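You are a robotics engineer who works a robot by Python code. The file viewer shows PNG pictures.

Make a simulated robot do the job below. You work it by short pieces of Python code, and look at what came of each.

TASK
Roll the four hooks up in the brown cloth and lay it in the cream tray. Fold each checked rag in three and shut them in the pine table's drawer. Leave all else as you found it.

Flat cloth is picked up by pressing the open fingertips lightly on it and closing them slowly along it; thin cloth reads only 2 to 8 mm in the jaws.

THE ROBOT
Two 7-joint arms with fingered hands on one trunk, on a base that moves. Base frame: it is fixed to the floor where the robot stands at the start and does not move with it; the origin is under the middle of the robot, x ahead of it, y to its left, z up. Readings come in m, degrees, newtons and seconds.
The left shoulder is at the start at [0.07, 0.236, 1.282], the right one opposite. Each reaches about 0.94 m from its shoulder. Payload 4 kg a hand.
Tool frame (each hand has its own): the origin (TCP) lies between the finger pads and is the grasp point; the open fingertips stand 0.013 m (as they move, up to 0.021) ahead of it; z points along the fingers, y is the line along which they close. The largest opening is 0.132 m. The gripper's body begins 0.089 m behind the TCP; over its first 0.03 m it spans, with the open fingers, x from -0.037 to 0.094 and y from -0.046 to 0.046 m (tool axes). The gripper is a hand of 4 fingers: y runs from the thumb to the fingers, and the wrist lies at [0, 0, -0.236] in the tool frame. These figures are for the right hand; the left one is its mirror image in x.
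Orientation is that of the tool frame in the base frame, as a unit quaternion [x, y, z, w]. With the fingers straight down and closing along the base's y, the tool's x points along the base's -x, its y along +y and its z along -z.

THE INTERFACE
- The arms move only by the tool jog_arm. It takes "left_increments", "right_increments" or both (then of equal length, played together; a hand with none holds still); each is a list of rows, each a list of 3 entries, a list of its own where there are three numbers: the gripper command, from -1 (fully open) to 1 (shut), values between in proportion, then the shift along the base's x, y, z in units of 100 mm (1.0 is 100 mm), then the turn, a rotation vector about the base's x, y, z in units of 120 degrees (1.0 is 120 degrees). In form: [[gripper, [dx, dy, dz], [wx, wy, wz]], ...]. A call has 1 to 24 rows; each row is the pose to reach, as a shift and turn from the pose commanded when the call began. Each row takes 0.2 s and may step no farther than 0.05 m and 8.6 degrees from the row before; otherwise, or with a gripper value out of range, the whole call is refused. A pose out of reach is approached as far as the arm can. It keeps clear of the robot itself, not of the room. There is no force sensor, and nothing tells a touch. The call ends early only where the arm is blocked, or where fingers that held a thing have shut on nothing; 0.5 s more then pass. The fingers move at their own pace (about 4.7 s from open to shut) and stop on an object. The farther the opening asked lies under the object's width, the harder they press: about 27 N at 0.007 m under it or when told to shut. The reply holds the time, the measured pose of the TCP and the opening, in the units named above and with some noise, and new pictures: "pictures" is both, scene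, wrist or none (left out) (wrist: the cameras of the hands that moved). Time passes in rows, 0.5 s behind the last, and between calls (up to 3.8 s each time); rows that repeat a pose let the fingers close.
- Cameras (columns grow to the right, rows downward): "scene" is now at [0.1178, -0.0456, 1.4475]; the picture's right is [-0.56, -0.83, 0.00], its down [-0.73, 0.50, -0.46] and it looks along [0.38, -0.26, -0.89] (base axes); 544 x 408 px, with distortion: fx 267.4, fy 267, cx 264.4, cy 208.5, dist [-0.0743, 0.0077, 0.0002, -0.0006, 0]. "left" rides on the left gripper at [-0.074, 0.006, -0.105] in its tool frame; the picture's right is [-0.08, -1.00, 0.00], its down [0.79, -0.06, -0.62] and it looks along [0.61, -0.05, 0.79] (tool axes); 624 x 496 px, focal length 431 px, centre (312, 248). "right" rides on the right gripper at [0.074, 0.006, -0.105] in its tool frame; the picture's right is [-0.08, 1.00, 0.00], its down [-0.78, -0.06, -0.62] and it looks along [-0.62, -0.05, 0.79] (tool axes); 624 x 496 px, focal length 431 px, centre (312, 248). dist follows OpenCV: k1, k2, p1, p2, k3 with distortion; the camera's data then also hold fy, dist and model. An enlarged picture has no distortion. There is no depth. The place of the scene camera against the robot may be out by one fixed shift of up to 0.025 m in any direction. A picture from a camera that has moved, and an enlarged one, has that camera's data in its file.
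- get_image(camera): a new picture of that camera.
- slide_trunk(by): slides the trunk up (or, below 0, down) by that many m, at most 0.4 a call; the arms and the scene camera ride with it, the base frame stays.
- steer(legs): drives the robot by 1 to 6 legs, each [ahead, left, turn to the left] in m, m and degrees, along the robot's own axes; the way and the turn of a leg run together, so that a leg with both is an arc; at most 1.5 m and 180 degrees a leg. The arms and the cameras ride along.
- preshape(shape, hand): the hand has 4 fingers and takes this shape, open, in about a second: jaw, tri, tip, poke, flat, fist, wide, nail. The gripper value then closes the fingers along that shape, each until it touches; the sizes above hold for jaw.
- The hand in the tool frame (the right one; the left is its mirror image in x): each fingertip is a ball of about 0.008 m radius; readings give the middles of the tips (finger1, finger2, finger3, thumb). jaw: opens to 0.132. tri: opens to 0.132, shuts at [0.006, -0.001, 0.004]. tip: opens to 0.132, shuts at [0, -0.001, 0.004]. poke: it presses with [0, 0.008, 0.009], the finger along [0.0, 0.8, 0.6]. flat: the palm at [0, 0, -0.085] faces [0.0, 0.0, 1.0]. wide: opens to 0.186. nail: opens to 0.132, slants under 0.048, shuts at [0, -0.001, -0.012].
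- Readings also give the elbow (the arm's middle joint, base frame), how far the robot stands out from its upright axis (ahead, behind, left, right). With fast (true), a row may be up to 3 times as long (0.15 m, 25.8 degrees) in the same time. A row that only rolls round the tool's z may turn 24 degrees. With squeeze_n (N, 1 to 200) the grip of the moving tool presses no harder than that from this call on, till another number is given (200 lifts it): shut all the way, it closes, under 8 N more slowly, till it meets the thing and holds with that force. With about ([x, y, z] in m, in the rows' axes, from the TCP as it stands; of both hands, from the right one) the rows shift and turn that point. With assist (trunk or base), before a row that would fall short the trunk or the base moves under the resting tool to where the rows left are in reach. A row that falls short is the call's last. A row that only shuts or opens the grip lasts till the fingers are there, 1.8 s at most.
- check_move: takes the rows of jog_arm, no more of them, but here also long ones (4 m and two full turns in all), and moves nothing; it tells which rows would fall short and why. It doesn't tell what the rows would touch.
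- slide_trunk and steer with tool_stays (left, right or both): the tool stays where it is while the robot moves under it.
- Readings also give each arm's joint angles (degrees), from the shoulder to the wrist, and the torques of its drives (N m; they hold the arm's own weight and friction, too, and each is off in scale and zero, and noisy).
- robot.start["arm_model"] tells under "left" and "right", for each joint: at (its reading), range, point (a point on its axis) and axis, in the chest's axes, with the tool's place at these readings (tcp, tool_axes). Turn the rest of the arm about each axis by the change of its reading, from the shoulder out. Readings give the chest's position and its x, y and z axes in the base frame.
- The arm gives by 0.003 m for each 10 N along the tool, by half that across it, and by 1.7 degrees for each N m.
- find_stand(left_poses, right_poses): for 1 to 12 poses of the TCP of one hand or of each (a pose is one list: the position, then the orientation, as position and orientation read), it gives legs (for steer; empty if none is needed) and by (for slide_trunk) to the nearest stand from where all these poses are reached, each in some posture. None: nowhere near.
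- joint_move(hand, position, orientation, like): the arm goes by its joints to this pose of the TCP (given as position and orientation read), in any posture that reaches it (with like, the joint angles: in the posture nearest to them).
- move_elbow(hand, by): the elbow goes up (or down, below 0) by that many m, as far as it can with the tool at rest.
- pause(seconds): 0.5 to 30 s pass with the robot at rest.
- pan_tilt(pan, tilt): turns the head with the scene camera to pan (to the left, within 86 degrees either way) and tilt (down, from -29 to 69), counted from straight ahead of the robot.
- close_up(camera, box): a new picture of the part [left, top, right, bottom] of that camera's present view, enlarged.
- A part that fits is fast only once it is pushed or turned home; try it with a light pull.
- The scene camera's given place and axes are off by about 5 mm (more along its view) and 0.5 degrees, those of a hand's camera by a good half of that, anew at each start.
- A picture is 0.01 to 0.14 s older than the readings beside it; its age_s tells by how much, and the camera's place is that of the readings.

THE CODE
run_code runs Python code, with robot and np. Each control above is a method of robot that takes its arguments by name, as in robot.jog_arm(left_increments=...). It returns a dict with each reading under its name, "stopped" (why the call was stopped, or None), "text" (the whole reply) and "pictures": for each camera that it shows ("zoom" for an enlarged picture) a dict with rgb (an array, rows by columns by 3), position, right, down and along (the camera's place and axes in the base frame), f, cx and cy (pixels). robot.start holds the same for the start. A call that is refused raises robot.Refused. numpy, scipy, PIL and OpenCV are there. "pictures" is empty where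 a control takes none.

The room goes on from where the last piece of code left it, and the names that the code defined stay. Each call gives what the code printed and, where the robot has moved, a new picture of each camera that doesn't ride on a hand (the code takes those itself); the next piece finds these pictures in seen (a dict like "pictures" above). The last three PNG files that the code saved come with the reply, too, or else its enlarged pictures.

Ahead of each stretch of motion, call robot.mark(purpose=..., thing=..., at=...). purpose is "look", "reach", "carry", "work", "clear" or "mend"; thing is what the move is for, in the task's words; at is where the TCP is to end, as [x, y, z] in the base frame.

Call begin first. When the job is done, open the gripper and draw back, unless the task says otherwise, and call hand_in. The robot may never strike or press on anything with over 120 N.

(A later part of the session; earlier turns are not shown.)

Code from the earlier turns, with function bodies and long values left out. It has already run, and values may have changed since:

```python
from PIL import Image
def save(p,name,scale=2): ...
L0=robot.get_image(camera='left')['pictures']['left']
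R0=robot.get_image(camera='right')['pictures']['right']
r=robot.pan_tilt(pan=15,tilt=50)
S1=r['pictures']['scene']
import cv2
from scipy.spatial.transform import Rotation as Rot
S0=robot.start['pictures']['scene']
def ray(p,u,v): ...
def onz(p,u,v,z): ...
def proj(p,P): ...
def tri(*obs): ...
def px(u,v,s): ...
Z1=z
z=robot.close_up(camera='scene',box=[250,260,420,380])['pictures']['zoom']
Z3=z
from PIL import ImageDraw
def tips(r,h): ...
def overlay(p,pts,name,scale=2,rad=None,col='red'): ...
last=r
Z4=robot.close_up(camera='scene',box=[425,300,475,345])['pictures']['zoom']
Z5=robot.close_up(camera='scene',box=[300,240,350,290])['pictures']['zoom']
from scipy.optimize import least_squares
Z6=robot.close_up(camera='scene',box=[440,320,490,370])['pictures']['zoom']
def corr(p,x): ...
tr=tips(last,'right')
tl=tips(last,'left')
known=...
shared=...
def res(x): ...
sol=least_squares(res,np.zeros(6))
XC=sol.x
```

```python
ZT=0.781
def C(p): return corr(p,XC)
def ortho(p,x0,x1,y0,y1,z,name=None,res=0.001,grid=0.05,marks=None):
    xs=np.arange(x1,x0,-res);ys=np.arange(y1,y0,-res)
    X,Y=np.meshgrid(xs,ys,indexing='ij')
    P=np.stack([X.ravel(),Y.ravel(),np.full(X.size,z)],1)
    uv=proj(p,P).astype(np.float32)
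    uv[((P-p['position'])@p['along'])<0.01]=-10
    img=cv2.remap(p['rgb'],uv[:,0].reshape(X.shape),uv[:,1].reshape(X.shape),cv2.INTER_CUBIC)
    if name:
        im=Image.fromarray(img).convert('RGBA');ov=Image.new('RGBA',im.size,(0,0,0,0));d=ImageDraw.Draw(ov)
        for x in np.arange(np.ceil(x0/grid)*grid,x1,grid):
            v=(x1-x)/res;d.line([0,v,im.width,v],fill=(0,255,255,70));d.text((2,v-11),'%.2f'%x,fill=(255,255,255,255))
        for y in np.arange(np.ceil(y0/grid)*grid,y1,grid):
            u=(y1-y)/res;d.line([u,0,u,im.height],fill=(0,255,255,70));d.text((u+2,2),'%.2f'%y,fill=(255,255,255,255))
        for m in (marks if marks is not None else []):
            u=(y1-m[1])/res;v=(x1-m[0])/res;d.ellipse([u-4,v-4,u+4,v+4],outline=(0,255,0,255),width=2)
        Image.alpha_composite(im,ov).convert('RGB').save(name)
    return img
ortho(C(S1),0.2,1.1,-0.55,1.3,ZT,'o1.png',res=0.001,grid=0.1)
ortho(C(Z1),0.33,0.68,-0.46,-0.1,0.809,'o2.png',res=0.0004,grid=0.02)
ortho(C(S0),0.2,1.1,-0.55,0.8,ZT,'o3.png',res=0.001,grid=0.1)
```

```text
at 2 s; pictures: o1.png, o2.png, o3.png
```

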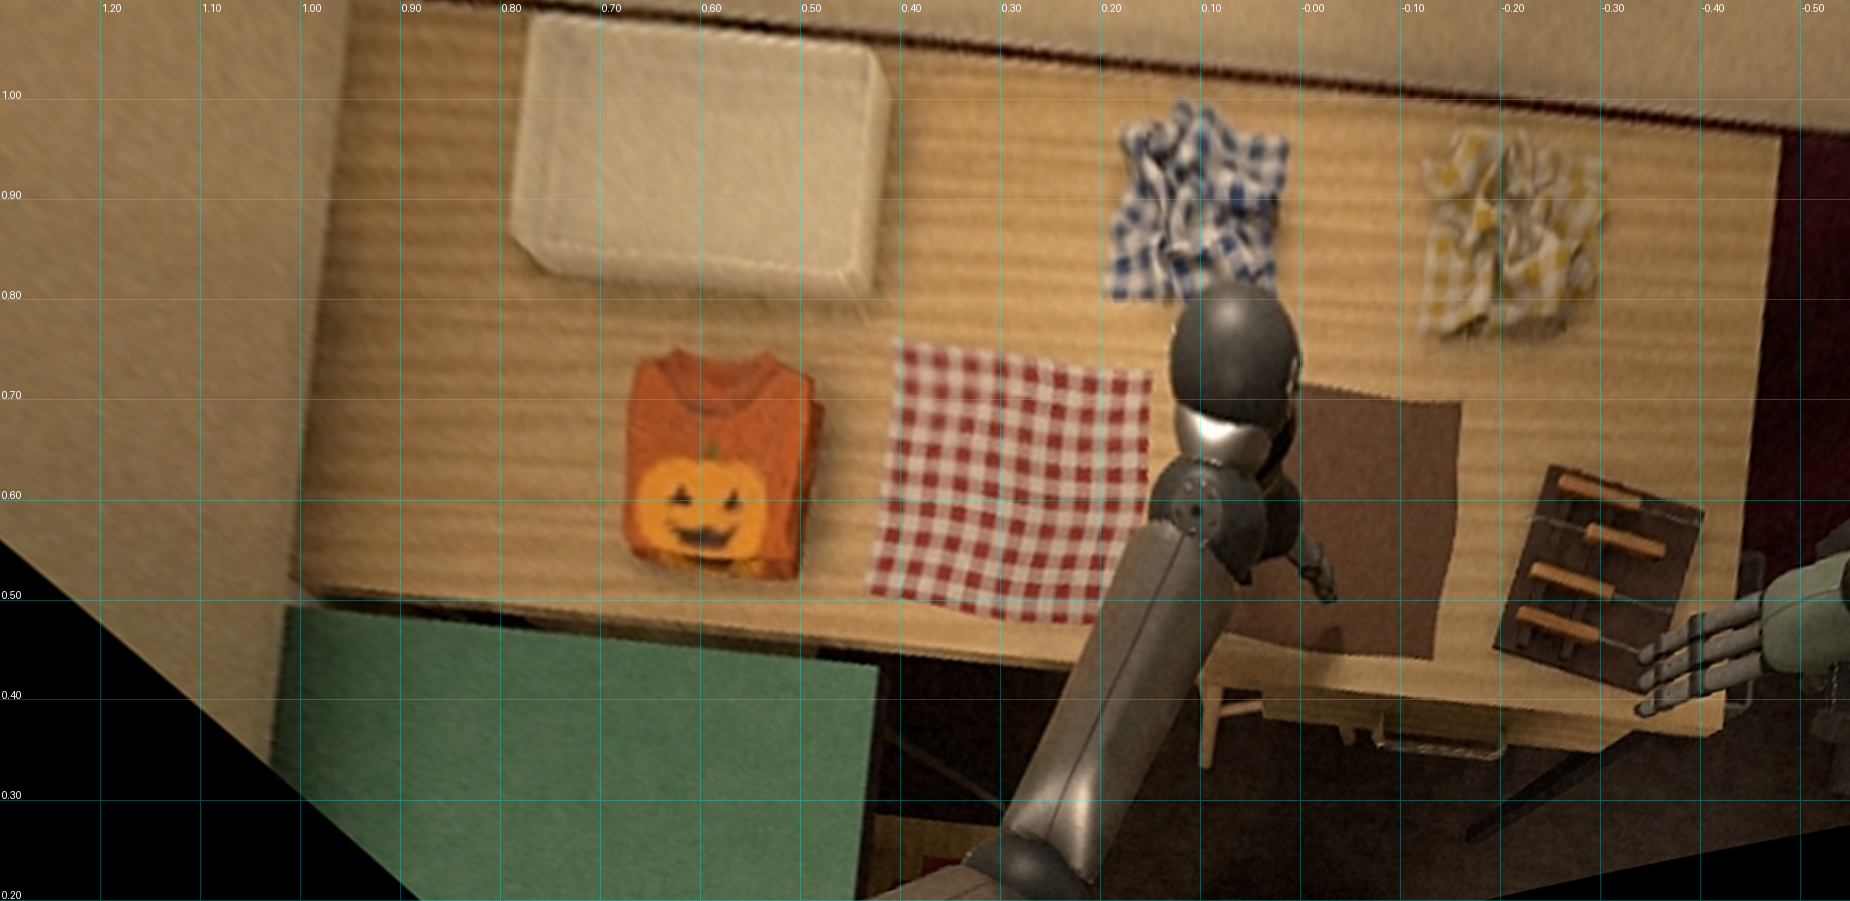

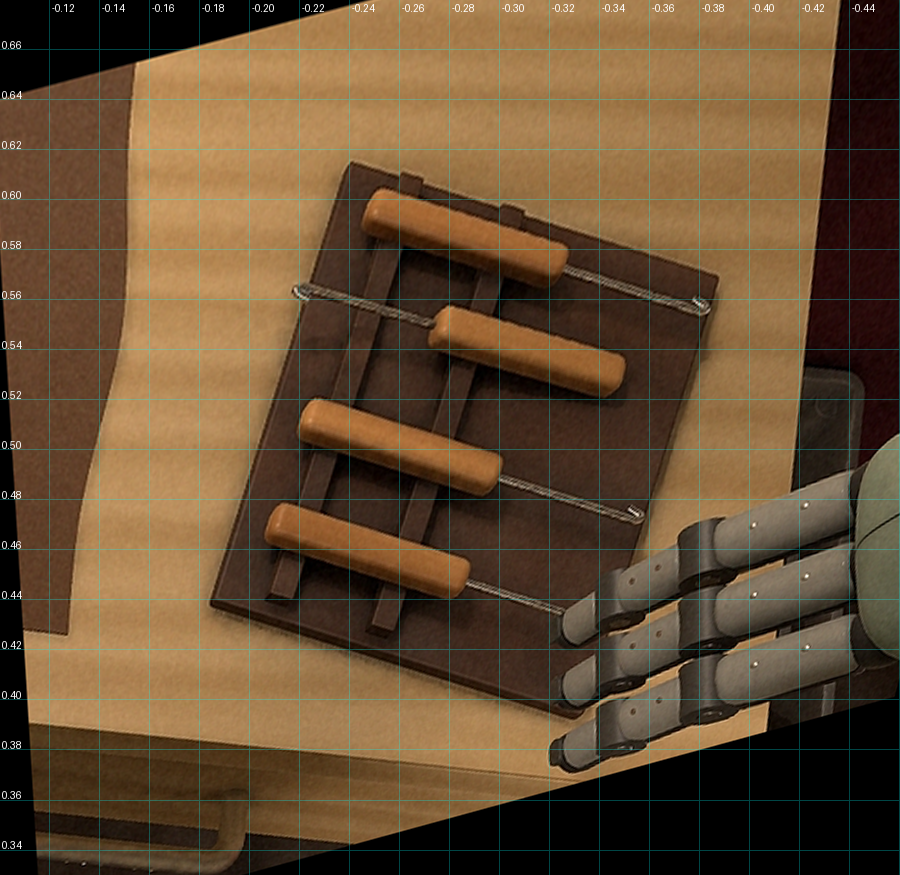

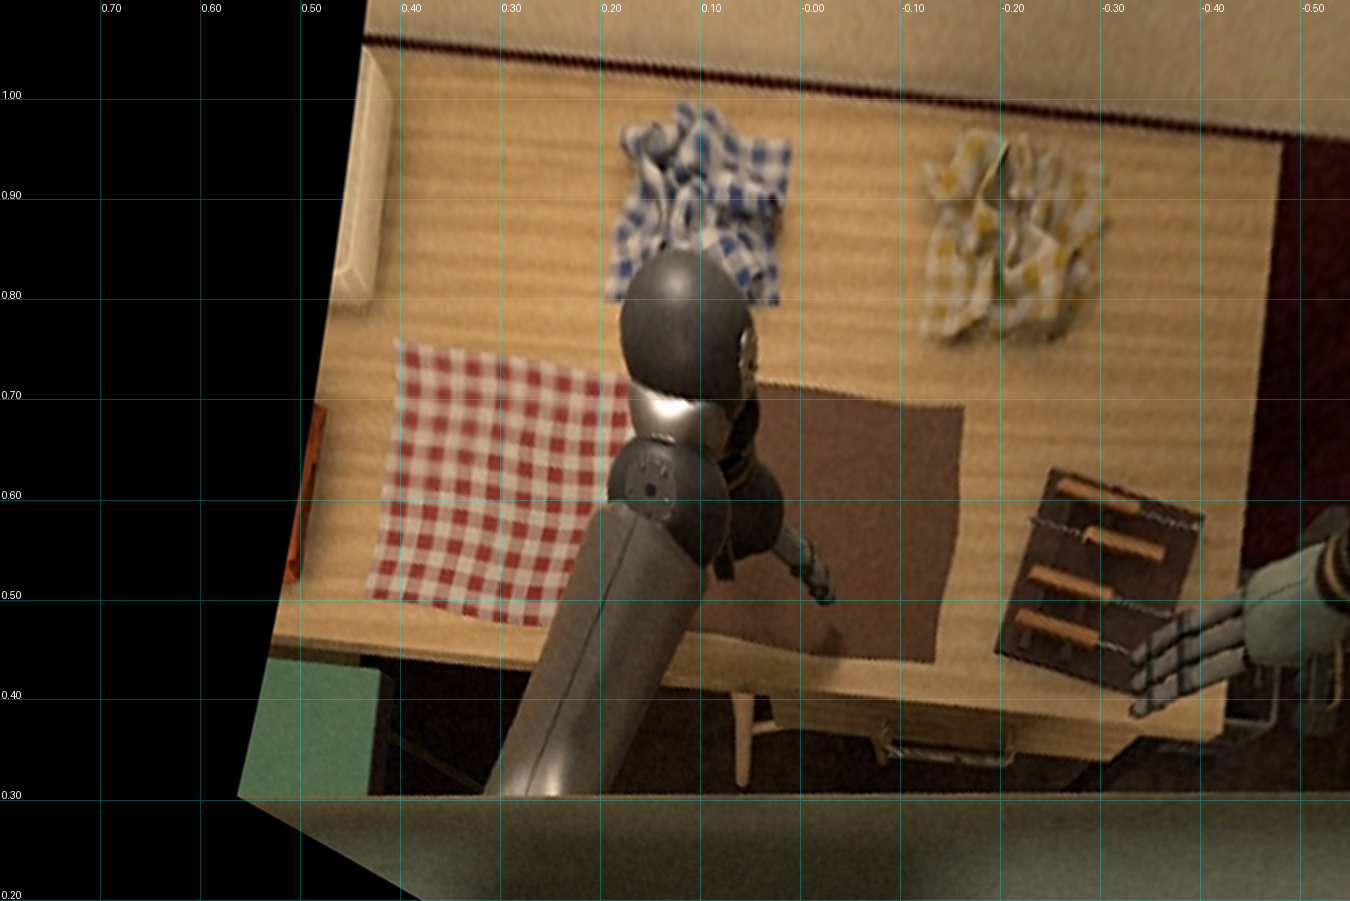

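```python
robot.mark(purpose='look',thing='checked rags elsewhere in the room',at=[0.48,0.05,0.825])
r=robot.pan_tilt(pan=80,tilt=35);S2=r['pictures']['scene'];save(S2,'s2.png',2.5)
r=robot.pan_tilt(pan=-75,tilt=35);S3=r['pictures']['scene'];save(S3,'s3.png',2.5)
r=robot.pan_tilt(pan=-5,tilt=55);S4=r['pictures']['scene'];save(S4,'s4.png',2.5)
last=r
```

```text
at 8 s; pictures: scene, s2.png, s3.png, s4.png
```

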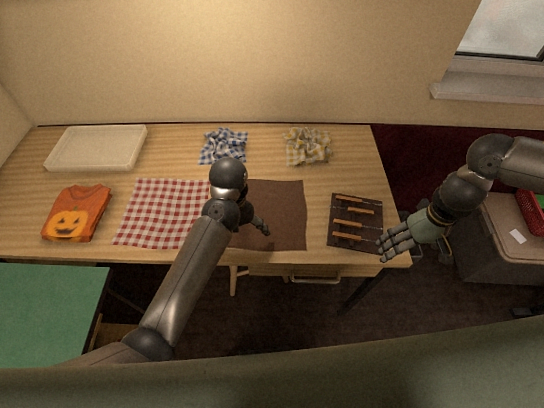

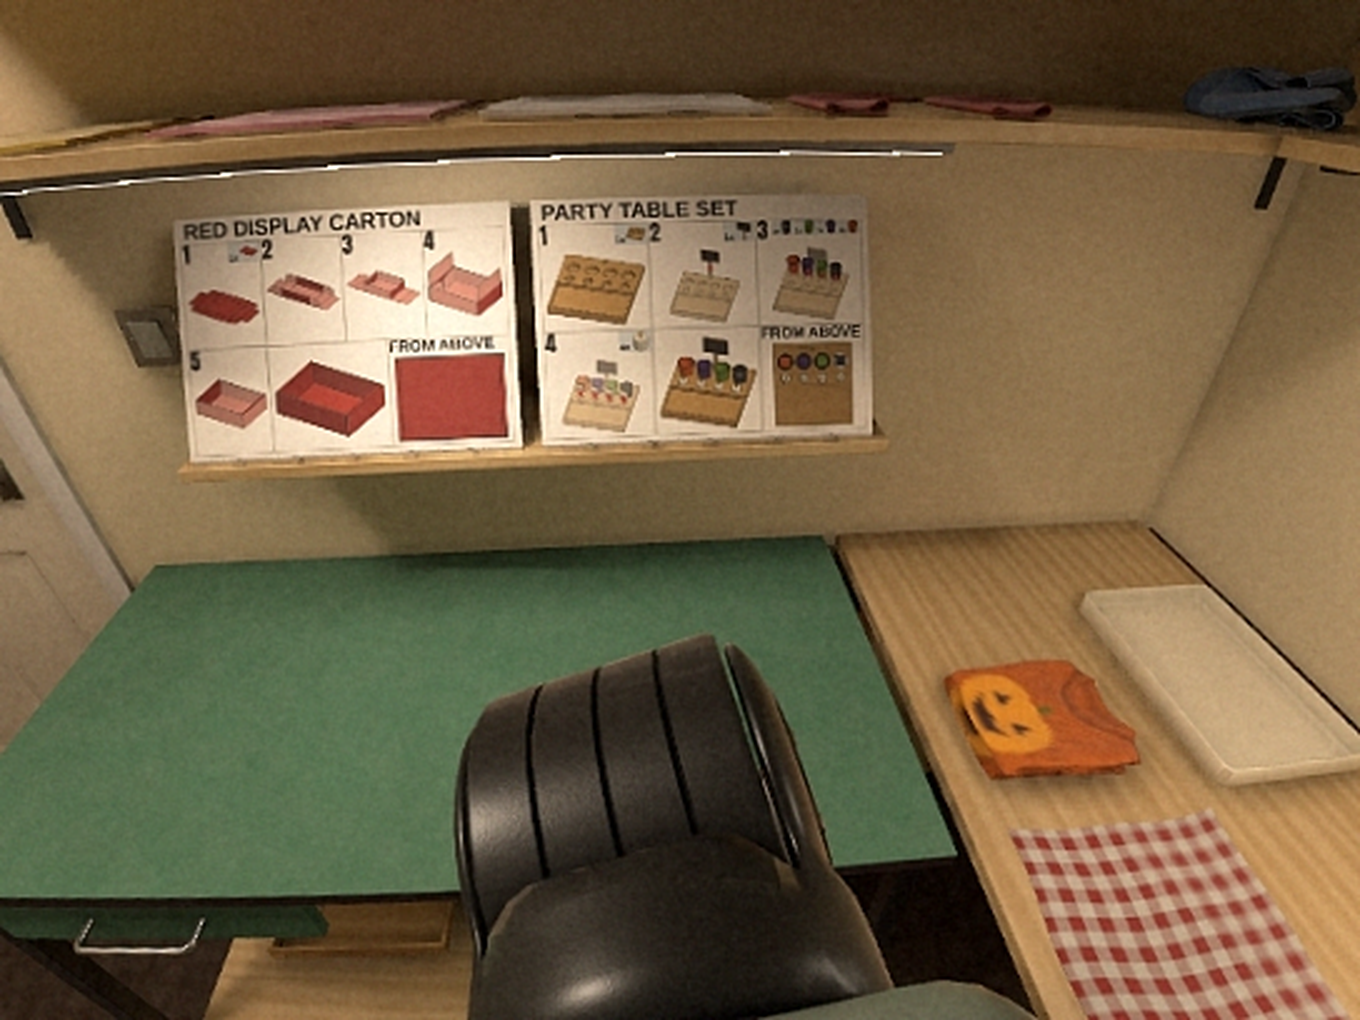

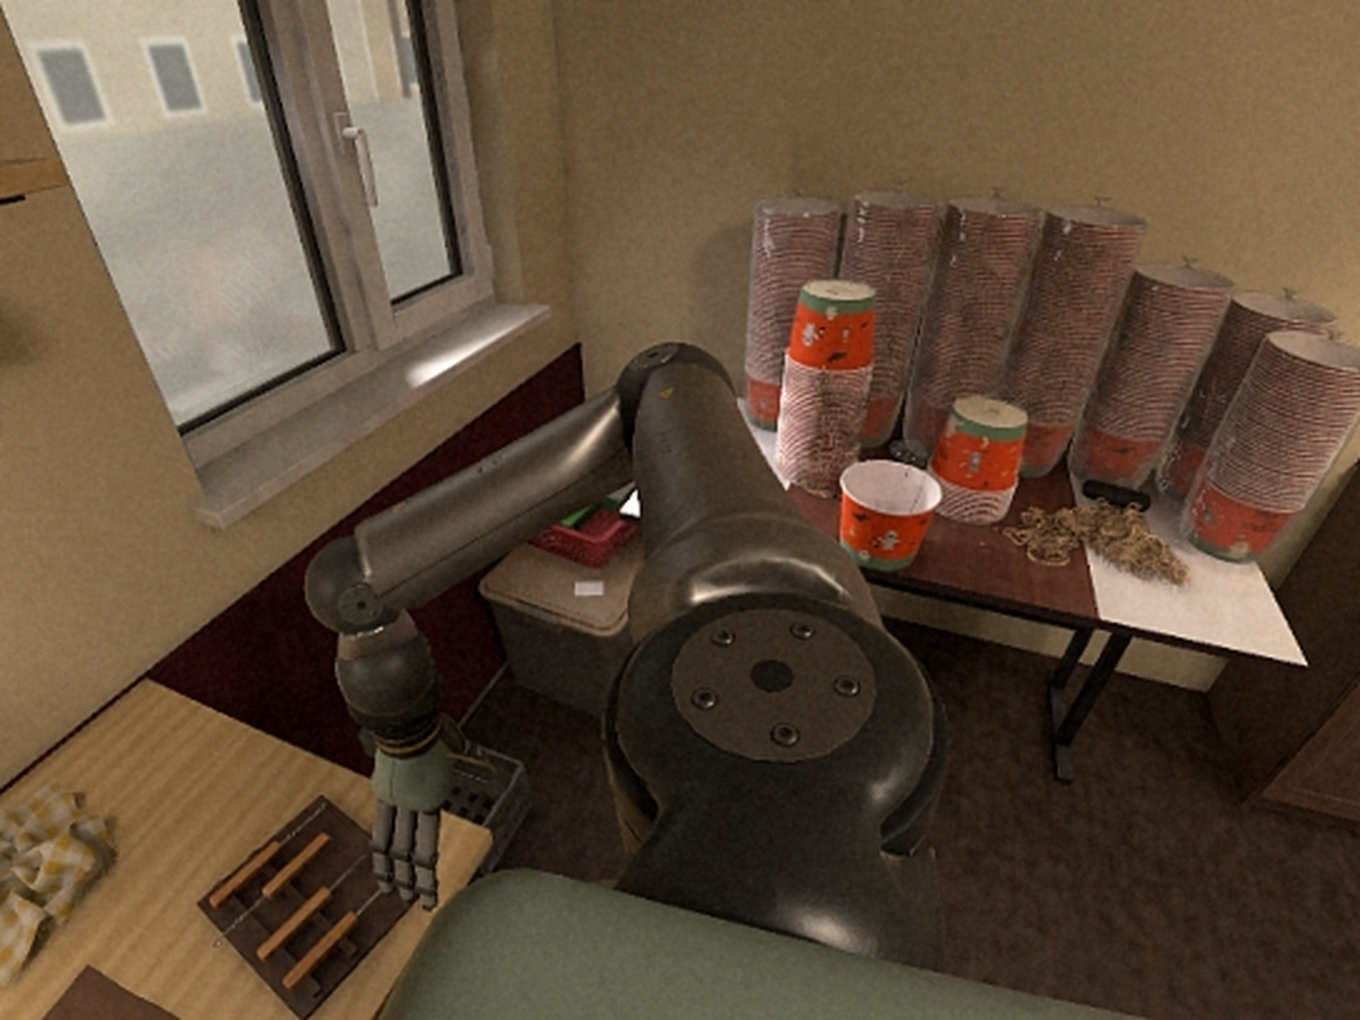

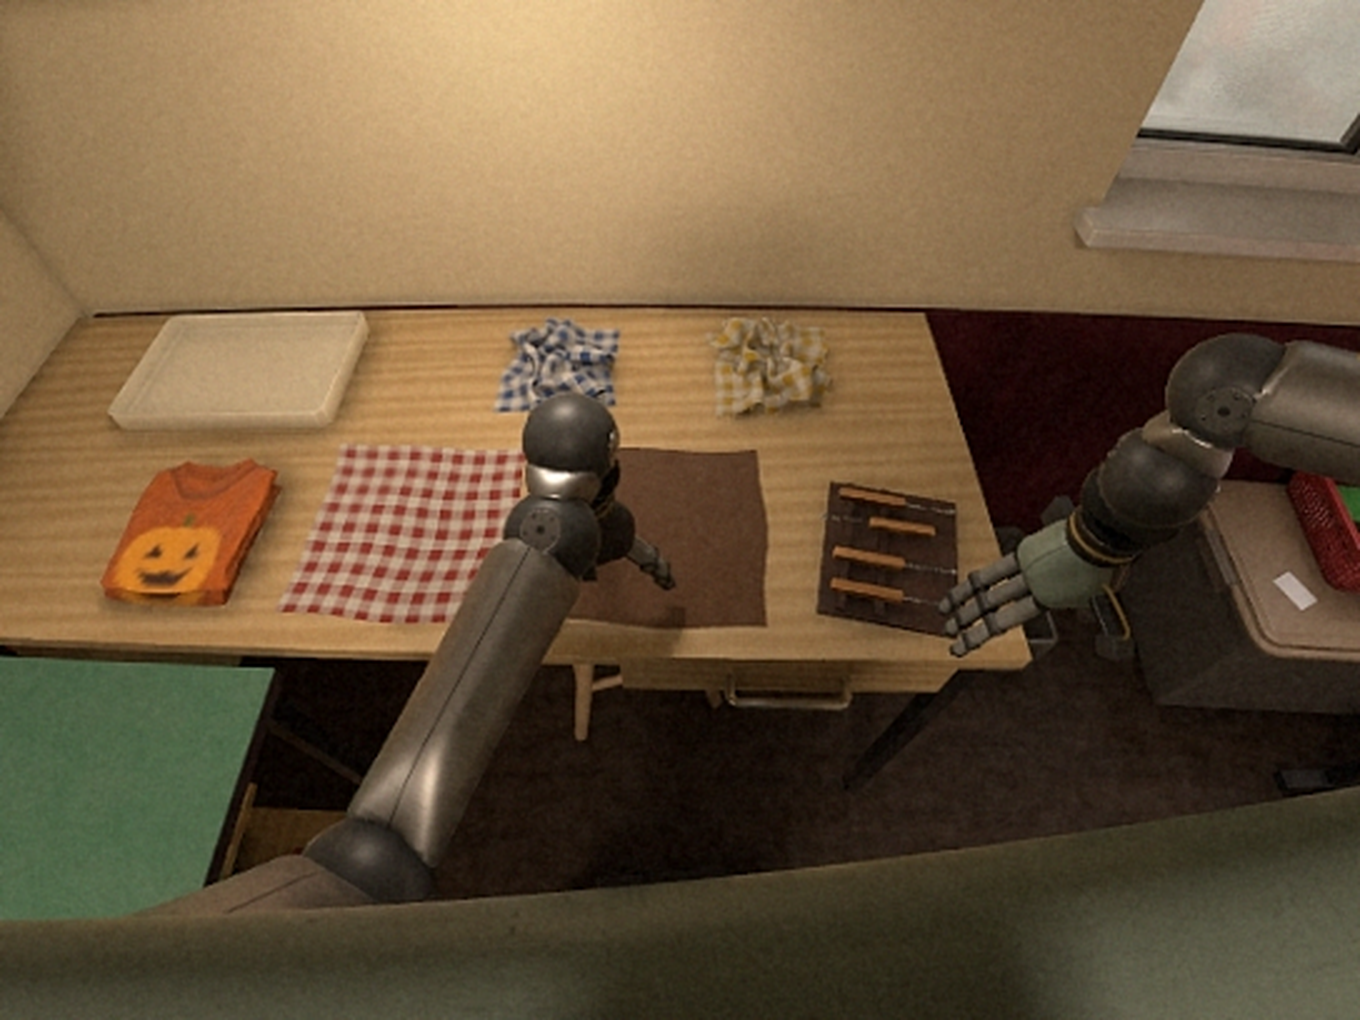

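```python
ZR=robot.close_up(camera='right',box=[340,290,560,450])['pictures']['zoom'];save(ZR,'zr.png',2)
Z7=robot.close_up(camera='scene',box=[320,185,390,255])['pictures']['zoom'];save(Z7,'z7.png',2.5)
AM=robot.start['arm_model']
def fk(h,q,full=False):
    m=AM[h];R=np.eye(3);t=np.zeros(3);pts=[];ax=[]
    for i in range(7):
        a=np.array(m['axis'][i]);a=a/np.linalg.norm(a);p=np.array(m['point'][i])
        pts.append(R@p+t);ax.append(R@a)
        Ri=Rot.from_rotvec(a*np.radians(q[i]-m['at'][i])).as_matrix()
        t=R@(p-Ri@p)+t;R=R@Ri
    P=R@np.array(m['tcp'])+t;T=R@np.array(m['tool_axes']).T
    return (P,T,np.array(pts),np.array(ax)) if full else (P,T)
def ik(h,P,T,q0,chest=None,w=0.002,iters=80):
    chest=np.array(last['chest position']) if chest is None else np.array(chest)
    CA=np.array(last['chest axes']).T
    Pc=CA.T@(np.array(P)-chest);Tc=CA.T@T
    rg=np.array(AM[h]['range']);q=np.clip(np.array(q0,float),rg[:,0]+3,rg[:,1]-3)
    def f(q):
        p,t=fk(h,q);return np.r_[(p-Pc)*10,Rot.from_matrix(t@Tc.T).as_rotvec()*2,w*np.radians(q-q0)]
    s=least_squares(f,q,bounds=(rg[:,0]+2,rg[:,1]-2),max_nfev=iters,x_scale=30.)
    e=f(s.x);return s.x,np.linalg.norm(e[:3])/10,np.degrees(np.linalg.norm(e[3:6])/2)
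def ori(yaw,pitch=0,roll=0):
    # yaw: heading of tool y (thumb->fingers) from base x; pitch>0: fingers point ahead (+x of table); roll>0: fingers point to the left
    y=np.array([np.cos(np.radians(yaw)),np.sin(np.radians(yaw)),0]);z=np.array([0,0,-1.]);T=np.stack([np.cross(y,z),y,z],1)
    return Rot.from_rotvec(EX*np.radians(roll)).as_matrix()@Rot.from_rotvec(-EY*np.radians(pitch)).as_matrix()@T
TA=-5.6
EX=np.array([np.cos(np.radians(TA)),np.sin(np.radians(TA)),0]);EY=np.array([-EX[1],EX[0],0]);EZ=np.array([0,0,1.])
for h in('left','right'):
    P,T=fk(h,last[h+'_joint angles']);print(P+last['chest position'],last[h+'_position'])
for yaw in(-15,165):
  for P in([0.46,-0.25,0.81],[0.585,-0.29,0.81],[0.6,0,0.79]):
    print(yaw,P,ik('right',P,ori(yaw),np.array(last['right_joint angles'])))
for yaw in(-5,175,85):
  for P in([0.46,0.12,0.79],[0.72,0.1,0.79],[0.72,0.4,0.79]):
    print('L',yaw,P,ik('left',P,ori(yaw),np.array(last['left_joint angles'])))
```

```text
[0.4802 0.052  0.8277] [0.4817, 0.0514, 0.8252]
[ 0.3851 -0.3809  0.861 ] [0.3861, -0.3818, 0.8572]
-15 [0.46, -0.25, 0.81] (array([ 71.9712,  48.5496, -94.754 , 104.0937, -74.8878, -15.9126,
       158.9148]), np.float64(2.511803480737508e-06), np.float64(8.293037024924116e-05))
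-15 [0.585, -0.29, 0.81] (array([ 73.8613,  38.1815, -91.2956,  71.1643, -75.1499,  -8.2968,
       137.0371]), np.float64(1.7398390118391729e-07), np.float64(0.00012954094175655692))
-15 [0.6, 0, 0.79] (array([ 69.8093,  -3.7834, -83.9934,  38.0911, -78.0867, -17.9135,
       143.9135]), np.float64(3.7724766889566534e-06), np.float64(0.00021508197251050333))
165 [0.46, -0.25, 0.81] (array([  84.6272,   46.4199, -112.7424,  105.6086,  -65.127 ,  -10.5179,
        -17.3929]), np.float64(1.7477138664072174e-07), np.float64(7.755278131681293e-05))
165 [0.585, -0.29, 0.81] (array([  88.6132,   35.3162, -119.3722,   75.7654,  -60.3573,    5.9954,
        -32.6711]), np.float64(1.3042886508683435e-06), np.float64(0.00015370639656614197))
165 [0.6, 0, 0.79] (array([  83.9646,   -5.8859, -123.2995,   50.362 ,  -60.1642,   15.1891,
        -12.8938]), np.float64(1.6350904384543384e-06), np.float64(0.00024117833132626987))
L -5 [0.46, 0.12, 0.79] (array([   3.3738,   -6.8165,   -8.5096,  104.4254,  -18.7361, -109.762 ,
         21.6438]), np.float64(1.922465074629597e-07), np.float64(0.00016075801054653014))
L -5 [0.72, 0.1, 0.79] (array([ 63.2847, -10.5201,  -5.271 ,  10.1922,  -0.0447, -73.5653,
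         6.7914]), np.float64(0.0012394365080713814), np.float64(0.39041233461949837))
L -5 [0.72, 0.4, 0.79] (array([ 63.1516,  12.7385,   6.3581,  10.1723,  -0.0205, -72.7625,
       -19.1993]), np.float64(0.004042053434093949), np.float64(1.2663150092436704))
L 175 [0.46, 0.12, 0.79] (array([  12.0836,   10.2544,  -36.2125,  102.4604,   44.1313, -112.2809,
        167.6746]), np.float64(1.5231941721161523e-07), np.float64(0.00010844229962882681))
L 175 [0.72, 0.1, 0.79] (array([ 63.2505, -12.8385,  -0.5541,  10.1271,  17.3522, -72.3646,
       170.    ]), np.float64(0.0026738117288301207), np.float64(0.8563978325170277))
L 175 [0.72, 0.4, 0.79] (array([ 63.1526,  12.7246,   6.36  ,  10.1723,   0.0032, -72.7684,
       160.7885]), np.float64(0.004025292627188726), np.float64(1.26101965146898))
L 85 [0.46, 0.12, 0.79] (array([   5.7744,    2.5759,  -22.2859,  104.6344,   13.7375, -109.5316,
         93.9993]), np.float64(4.367003498814034e-08), np.float64(3.105103718788934e-05))
L 85 [0.72, 0.1, 0.79] (array([ 63.2825, -10.5317,  -5.2645,  10.1927,  -0.0053, -73.5734,
        96.7608]), np.float64(0.001214562004273923), np.float64(0.3825570933347263))
L 85 [0.72, 0.4, 0.79] (array([ 63.151 ,  12.733 ,   6.3595,  10.1723,  -0.0084, -72.7741,
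        70.793 ]), np.float64(0.0040041908874642), np.float64(1.2543543546665357))
at 8 s; pictures: zr.png, z7.png
```

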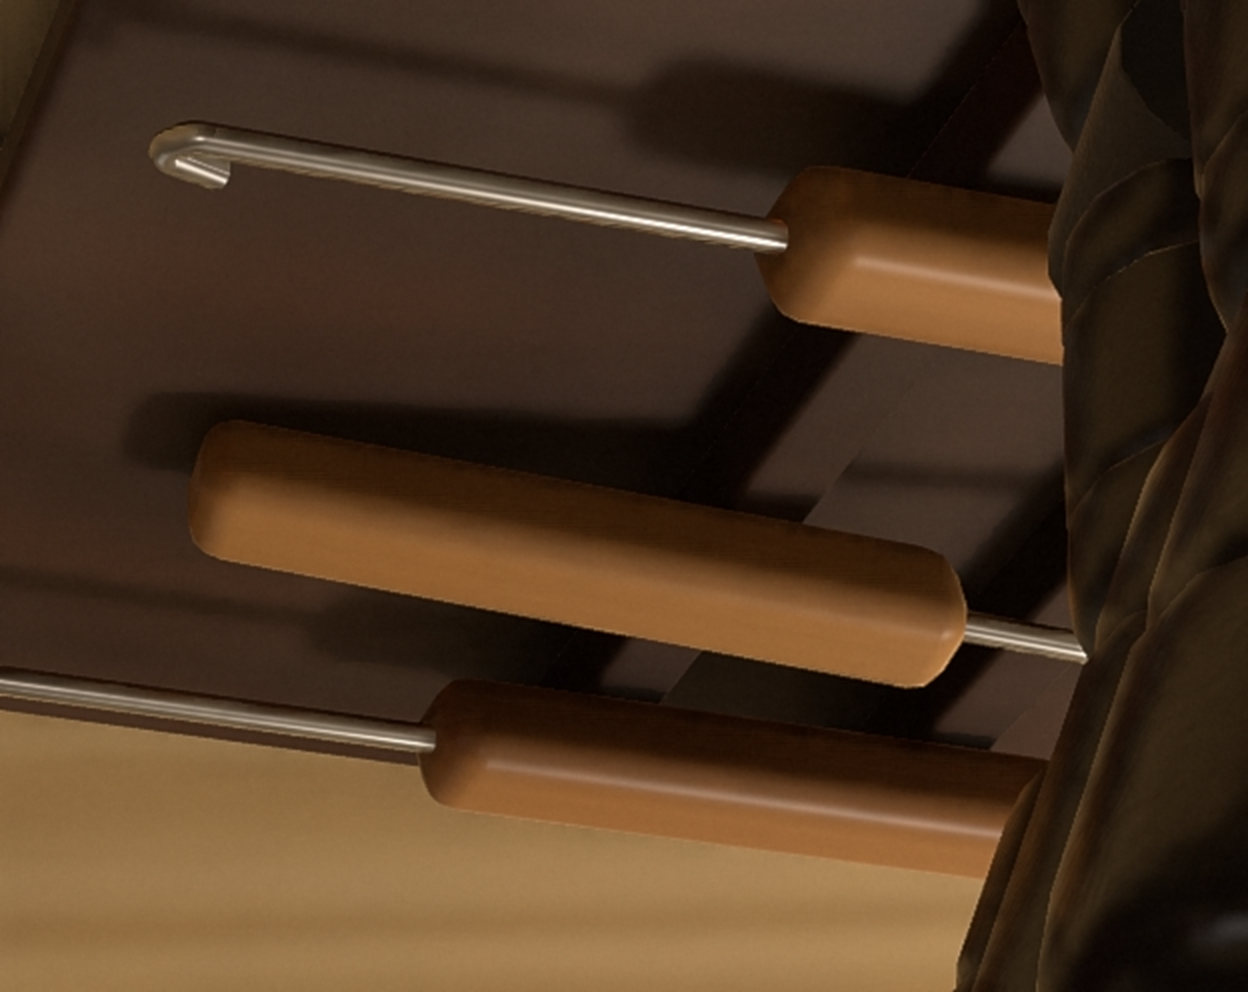

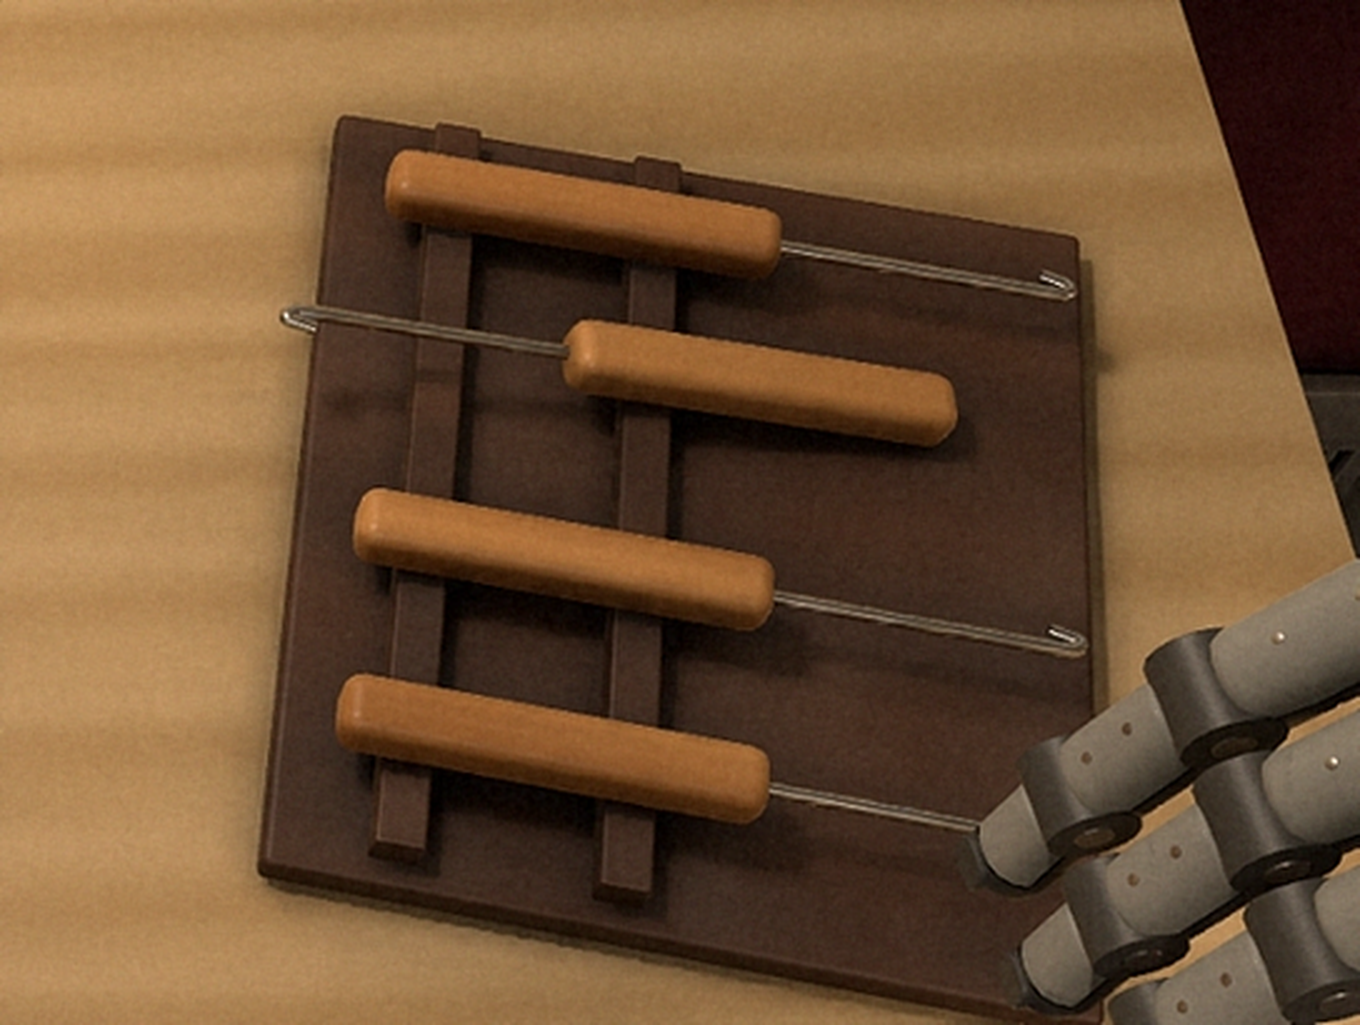

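```python
Z8=robot.close_up(camera='scene',box=[275,118,342,175])['pictures']['zoom'];save(Z8,'z8.png',2.5)
Z9=robot.close_up(camera='scene',box=[190,118,257,175])['pictures']['zoom'];save(Z9,'z9.png',2.5)
cZ7=C(Z7)
print('H2 ferr',tri((ZR,*px(785,236,2)),(cZ7,*px(775,597,2.5))))
print('H2 tip',tri((ZR,*px(150,152,2)),(cZ7,*px(1086,648,2.5))))
print('H3 ferr',tri((ZR,*px(960,625,2)),(cZ7,*px(569,350,2.5))))
print('H3 butt',tri((ZR,*px(205,487,2)),(cZ7,*px(950,412,2.5))))
print('H4 ferr',tri((ZR,*px(435,740,2)),(cZ7,*px(780,246,2.5))))
def TP(u,v,z): return EX*u+EY*v+EZ*z
def UV(P): P=np.array(P);return np.array([P@EX,P@EY,P[2]])
print('stool',[UV(onz(C(S4),*px(u,v,2.5),0)) for u,v in[(581,738),(715,703),(850,785),(620,850),(240,860),(250,815)]])
qs={'rup':[85,60,-106,110,-70,-10,40],'rdn':[14,0,-30,100,15,-110,0],'lup':[85,60,-106,110,-70,-10,40],'lup2':[85,60,-106,110,70,-10,40],'ldn':[14,0,-30,100,15,-110,100]}
for k,q in qs.items():
    h='right' if k[0]=='r' else 'left';s=1 if h=='left' else -1
    for yaw in(0,90,180,-90):
        best=min([ik(h,[0.45,0.12*s,0.79],ori(yaw),np.array(q[:6]+[q7],float)) for q7 in(-120,0,120)],key=lambda a:a[1]+a[2]/100)
        print(k,yaw,np.round(best[0]),round(best[1],4),round(best[2],1),fk(h,best[0],True)[2][3])
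```

```text
H2 ferr (array([ 0.4873, -0.3007,  0.8096]), [0.001, 0.001])
H2 tip (array([ 0.4715, -0.359 ,  0.8087]), [0.0016, 0.0016])
H3 ferr (array([ 0.5466, -0.274 ,  0.8131]), [0.001, 0.001])
H3 butt (array([ 0.531 , -0.3526,  0.8022]), [0.0007, 0.0007])
H4 ferr (array([ 0.5709, -0.3266,  0.809 ]), [0.0008, 0.0008])
stool [array([0.544 , 0.2159, 0.    ]), array([ 0.6272, -0.0802,  0.    ]), array([ 0.4485, -0.3623,  0.    ]), array([0.3169, 0.1191, 0.    ]), array([ 0.2679,  0.9049, -0.    ]), array([0.3572, 0.9125, 0.    ])]
rup 0 [  75.   29. -103.  100.  -72.  -17.  160.] 0.0 0.0 [ 0.3728 -0.375  -0.0879]
rup 90 [  73.   29. -100.  100.  -74.  -18.   70.] 0.0 0.0 [ 0.3691 -0.3768 -0.0971]
rup 180 [  79.   28. -109.  101.  -68.  -14.  -18.] 0.0 0.0 [ 0.38   -0.3697 -0.0686]
rup -90 [  77.   28. -106.  101.  -70.  -15. -109.] 0.0 0.0 [ 0.3766 -0.3725 -0.0779]
rdn 0 [   6.    5.  -26.  106.   20. -110.    6.] 0.0 0.0 [ 0.129  -0.2507 -0.3419]
rdn 90 [   8.    8.  -30.  106.   31. -111.  -89.] 0.0 0.0 [ 0.1397 -0.2649 -0.3388]
rdn 180 [   3.   -1.  -17.  107.   -1. -109. -163.] 0.0 0.0 [ 0.1138 -0.2187 -0.3444]
rdn -90 [   4.    2.  -21.  107.   10. -110.  102.] 0.0 0.0 [ 0.1201 -0.2353 -0.3438]
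lup 0 [  75.   29. -103.  100.  -72.  -17.  160.] 0.0 0.0 [ 0.3726  0.3791 -0.089 ]
lup 90 [  77.   28. -106.  101.  -70.  -15. -109.] 0.0 0.0 [ 0.3765  0.3766 -0.079 ]
lup 180 [  79.   28. -109.  101.  -68.  -14.  -18.] 0.0 0.0 [ 0.38    0.3737 -0.0697]
lup -90 [  81.   27. -111.  101.  -66.  -13.   73.] 0.0 0.0 [ 0.383   0.3709 -0.0614]
lup2 0 [  12.   12.  -38.  104.   47. -113.   -8.] 0.0 0.0 [ 0.1622  0.2898 -0.3312]
lup2 90 [  12.   12.  -38.  104.   47. -113.   82.] 0.0 0.0 [ 0.1621  0.2898 -0.3312]
lup2 180 [  93.   21. -129.  103.  -52.   -6.  -10.] 0.0 0.0 [ 0.4002  0.3393 -0.0031]
lup2 -90 [  81.   27. -112.  101.  -66.  -13.   73.] 0.0 0.0 [ 0.3836  0.3702 -0.0597]
ldn 0 [   5.    5.  -26.  106.   20. -110.    6.] 0.0 0.0 [ 0.1289  0.2539 -0.3427]
ldn 90 [   4.    2.  -21.  107.   10. -110.  102.] 0.0 0.0 [ 0.1201  0.2384 -0.3445]
ldn 180 [   3.   -1.  -17.  107.   -1. -109. -163.] 0.0 0.0 [ 0.1139  0.2218 -0.3451]
ldn -90 [   8.    8.  -30.  106.   31. -111.  -89.] 0.0 0.0 [ 0.1397  0.2681 -0.3396]
at 8 s; pictures: z8.png, z9.png
```

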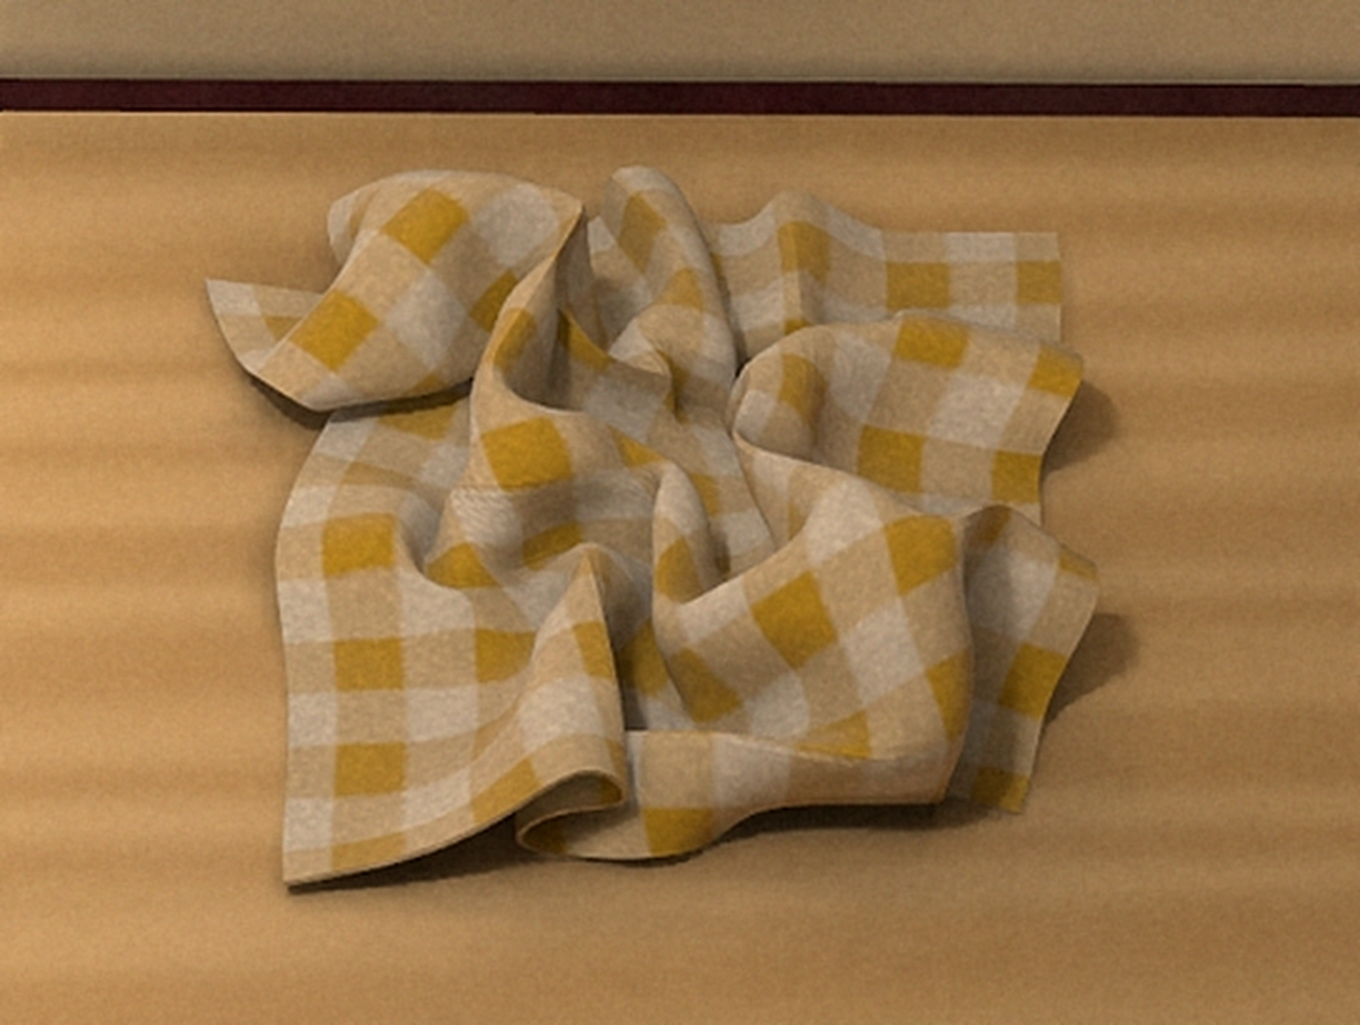

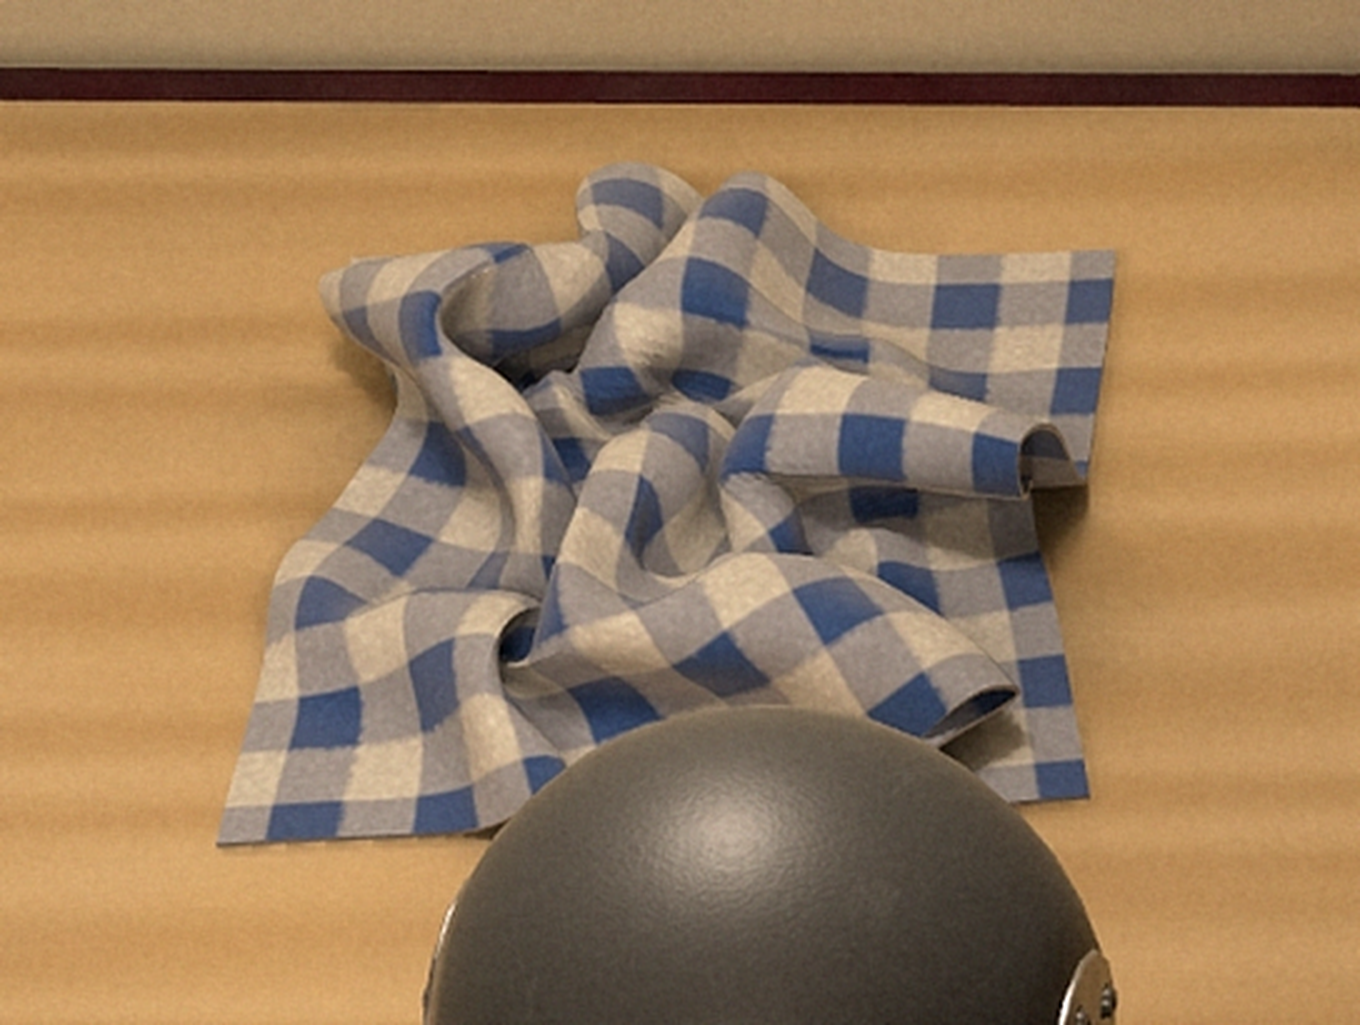

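```python
def ik_at(h,P,T,q0,bu,bv,dz=0):
    # base at table coords (bu,bv), heading TA
    Rb=Rot.from_euler('z',TA,degrees=True).as_matrix()
    Pl=Rb.T@(np.array(P)-TP(bu,bv,0));Tl=Rb.T@T
    q,e,a=ik(h,Pl,Tl,np.array(q0,float),chest=[0.005,-0.002,1.2813+dz])
    return np.round(q),round(e,4),round(a,1),np.round(fk(h,q,True)[2][3]+[bu,bv,1.2813+dz],2)
up=[80,30,-108,100,-68,-14,-18]
keys=[('right',(0.48,-0.2,0.81),165,0),('right',(0.61,-0.22,0.81),165,0),('right',(0.70,-0.06,0.79),174,0),('left',(0.70,0.15,0.79),174,0),
('left',(0.6,0.045,0.8),174,-25),('left',(0.52,0.045,0.82),174,70),('right',(0.6,0.045,0.8),174,-25),('right',(0.52,0.045,0.82),174,70),
('left',(0.85,0.675,0.80),174,0),('left',(0.85,0.675,0.80),174,30),('left',(0.85,0.675,0.80),174,50),('right',(0.71,0.25,0.79),174,0),('right',(0.46,0.25,0.79),174,0),('left',(0.46,0.46,0.79),174,0),('left',(0.79,-0.05,0.79),174,0),('right',(0.80,0.11,0.79),174,0)]
for bu,bv,dz in[(0.13,0.08,0),(0.13,0.10,-0.08)]:
    print(bu,bv,dz)
    for h,p,yaw,pit in keys: print(h,p,pit,*ik_at(h,TP(*p),ori(yaw,pit),up,bu,bv,dz))
```

```text
0.13 0.08 0
right (0.48, -0.2, 0.81) 0 [  80.   61. -113.  125.  -66.  -22.  -20.] 0.0 0.0 [ 0.39 -0.44  1.24]
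right (0.61, -0.22, 0.81) 0 [  83.   52. -110.  101.  -66.   -9.  -33.] 0.0 0.0 [ 0.43 -0.41  1.24]
right (0.7, -0.06, 0.79) 0 [  81.   21. -110.   75.  -66.   -2.  -35.] 0.0 0.0 [ 0.53 -0.25  1.22]
left (0.7, 0.15, 0.79) 0 [  81.   11. -109.   69.  -67.   -1.  -32.] 0.0 0.0 [0.54 0.36 1.22]
left (0.6, 0.045, 0.8) -25 [  80.  -12. -120.   44.  -77.   34.  -34.] 0.0 0.0 [0.52 0.22 1.21]
left (0.52, 0.045, 0.82) 70 [  64.   -5. -140.  106.   -0. -113.  -40.] 0.0021 0.9 [0.5  0.27 1.11]
right (0.6, 0.045, 0.8) -25 [  79.    1. -111.   56.  -81.   23.  -35.] 0.0 0.0 [ 0.54 -0.13  1.2 ]
right (0.52, 0.045, 0.82) 70 [  68.    2. -145.  114.   -7. -113.  -28.] 0.004 1.9 [ 0.51 -0.15  1.13]
left (0.85, 0.675, 0.8) 0 [  74.   28. -145.   11.  -32.   46.  -66.] 0.0361 12.9 [0.49 0.47 1.17]
left (0.85, 0.675, 0.8) 30 [  75.   41. -130.   28.  -15.   28.  -68.] 0.0 0.0 [0.46 0.53 1.19]
left (0.85, 0.675, 0.8) 50 [  67.   53. -119.   45.    7.   10.  -72.] 0.0 0.0 [0.4  0.58 1.18]
right (0.71, 0.25, 0.79) 0 [ 51. -21. -36.  33. -56. -70. -85.] 0.0134 6.0 [ 0.46 -0.01  1.1 ]
right (0.46, 0.25, 0.79) 0 [  71.  -18. -106.   79.  -77.  -16.    8.] 0.0 0.0 [ 0.5  -0.02  1.17]
left (0.46, 0.46, 0.79) 0 [  78.   77. -115.  121.  -59.  -20.  -52.] 0.0 0.0 [0.3  0.65 1.25]
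left (0.79, -0.05, 0.79) 0 [  82.  -21. -138.   33.  -43.   28.  -17.] 0.0267 10.6 [0.51 0.17 1.22]
right (0.8, 0.11, 0.79) 0 [  78.  -21. -145.   20.  -51.   39.  -27.] 0.0087 3.5 [ 0.5  -0.01  1.19]
0.13 0.1 -0.08
right (0.48, -0.2, 0.81) 0 [  89.   68. -107.  133.  -77.  -12.  -16.] 0.0 0.0 [ 0.36 -0.44  1.19]
right (0.61, -0.22, 0.81) 0 [  91.   57. -106.  107.  -76.   -4.  -32.] 0.0 0.0 [ 0.41 -0.41  1.2 ]
right (0.7, -0.06, 0.79) 0 [  89.   27. -106.   83.  -73.    1.  -33.] 0.0 0.0 [ 0.52 -0.26  1.19]
left (0.7, 0.15, 0.79) 0 [  87.   12. -105.   74.  -75.    2.  -27.] 0.0 0.0 [0.54 0.38 1.18]
left (0.6, 0.045, 0.8) -25 [  88.  -11. -114.   52.  -82.   35.  -30.] 0.0 0.0 [0.53 0.24 1.18]
left (0.52, 0.045, 0.82) 70 [  70.   -0. -131.  118.    0. -113.  -50.] 0.0108 5.3 [0.52 0.31 1.06]
right (0.6, 0.045, 0.8) -25 [  89.    8. -111.   71.  -82.   28.  -29.] 0.0 0.0 [ 0.54 -0.15  1.18]
right (0.52, 0.045, 0.82) 70 [  80.    7. -145.  131.   -0. -113.  -35.] 0.01 5.2 [ 0.53 -0.16  1.12]
left (0.85, 0.675, 0.8) 0 [  84.   28. -145.   14.  -46.   48.  -75.] 0.0244 10.2 [0.51 0.48 1.14]
left (0.85, 0.675, 0.8) 30 [  89.   51. -124.   49.  -30.   17.  -76.] 0.0 0.0 [0.43 0.59 1.18]
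left (0.85, 0.675, 0.8) 50 [  80.   64. -117.   65.   -5.    2.  -79.] 0.0 0.0 [0.37 0.64 1.16]
right (0.71, 0.25, 0.79) 0 [  85.  -21. -107.   38.  -73.    8.  -29.] 0.008 3.5 [0.51 0.02 1.16]
right (0.46, 0.25, 0.79) 0 [  81.  -14. -100.   92.  -82.   -9.   17.] 0.0 0.0 [ 0.52 -0.02  1.15]
left (0.46, 0.46, 0.79) 0 [  85.   80. -107.  131.  -74.  -15.  -41.] 0.0 0.0 [0.29 0.67 1.18]
left (0.79, -0.05, 0.79) 0 [  91.  -21. -131.   38.  -51.   29.  -18.] 0.0246 10.3 [0.51 0.19 1.19]
right (0.8, 0.11, 0.79) 0 [  90.  -19. -145.   29.  -55.   45.  -26.] 0.0 0.0 [ 0.52 -0.01  1.17]
at 8 s; pictures: none, as the robot has not moved
```

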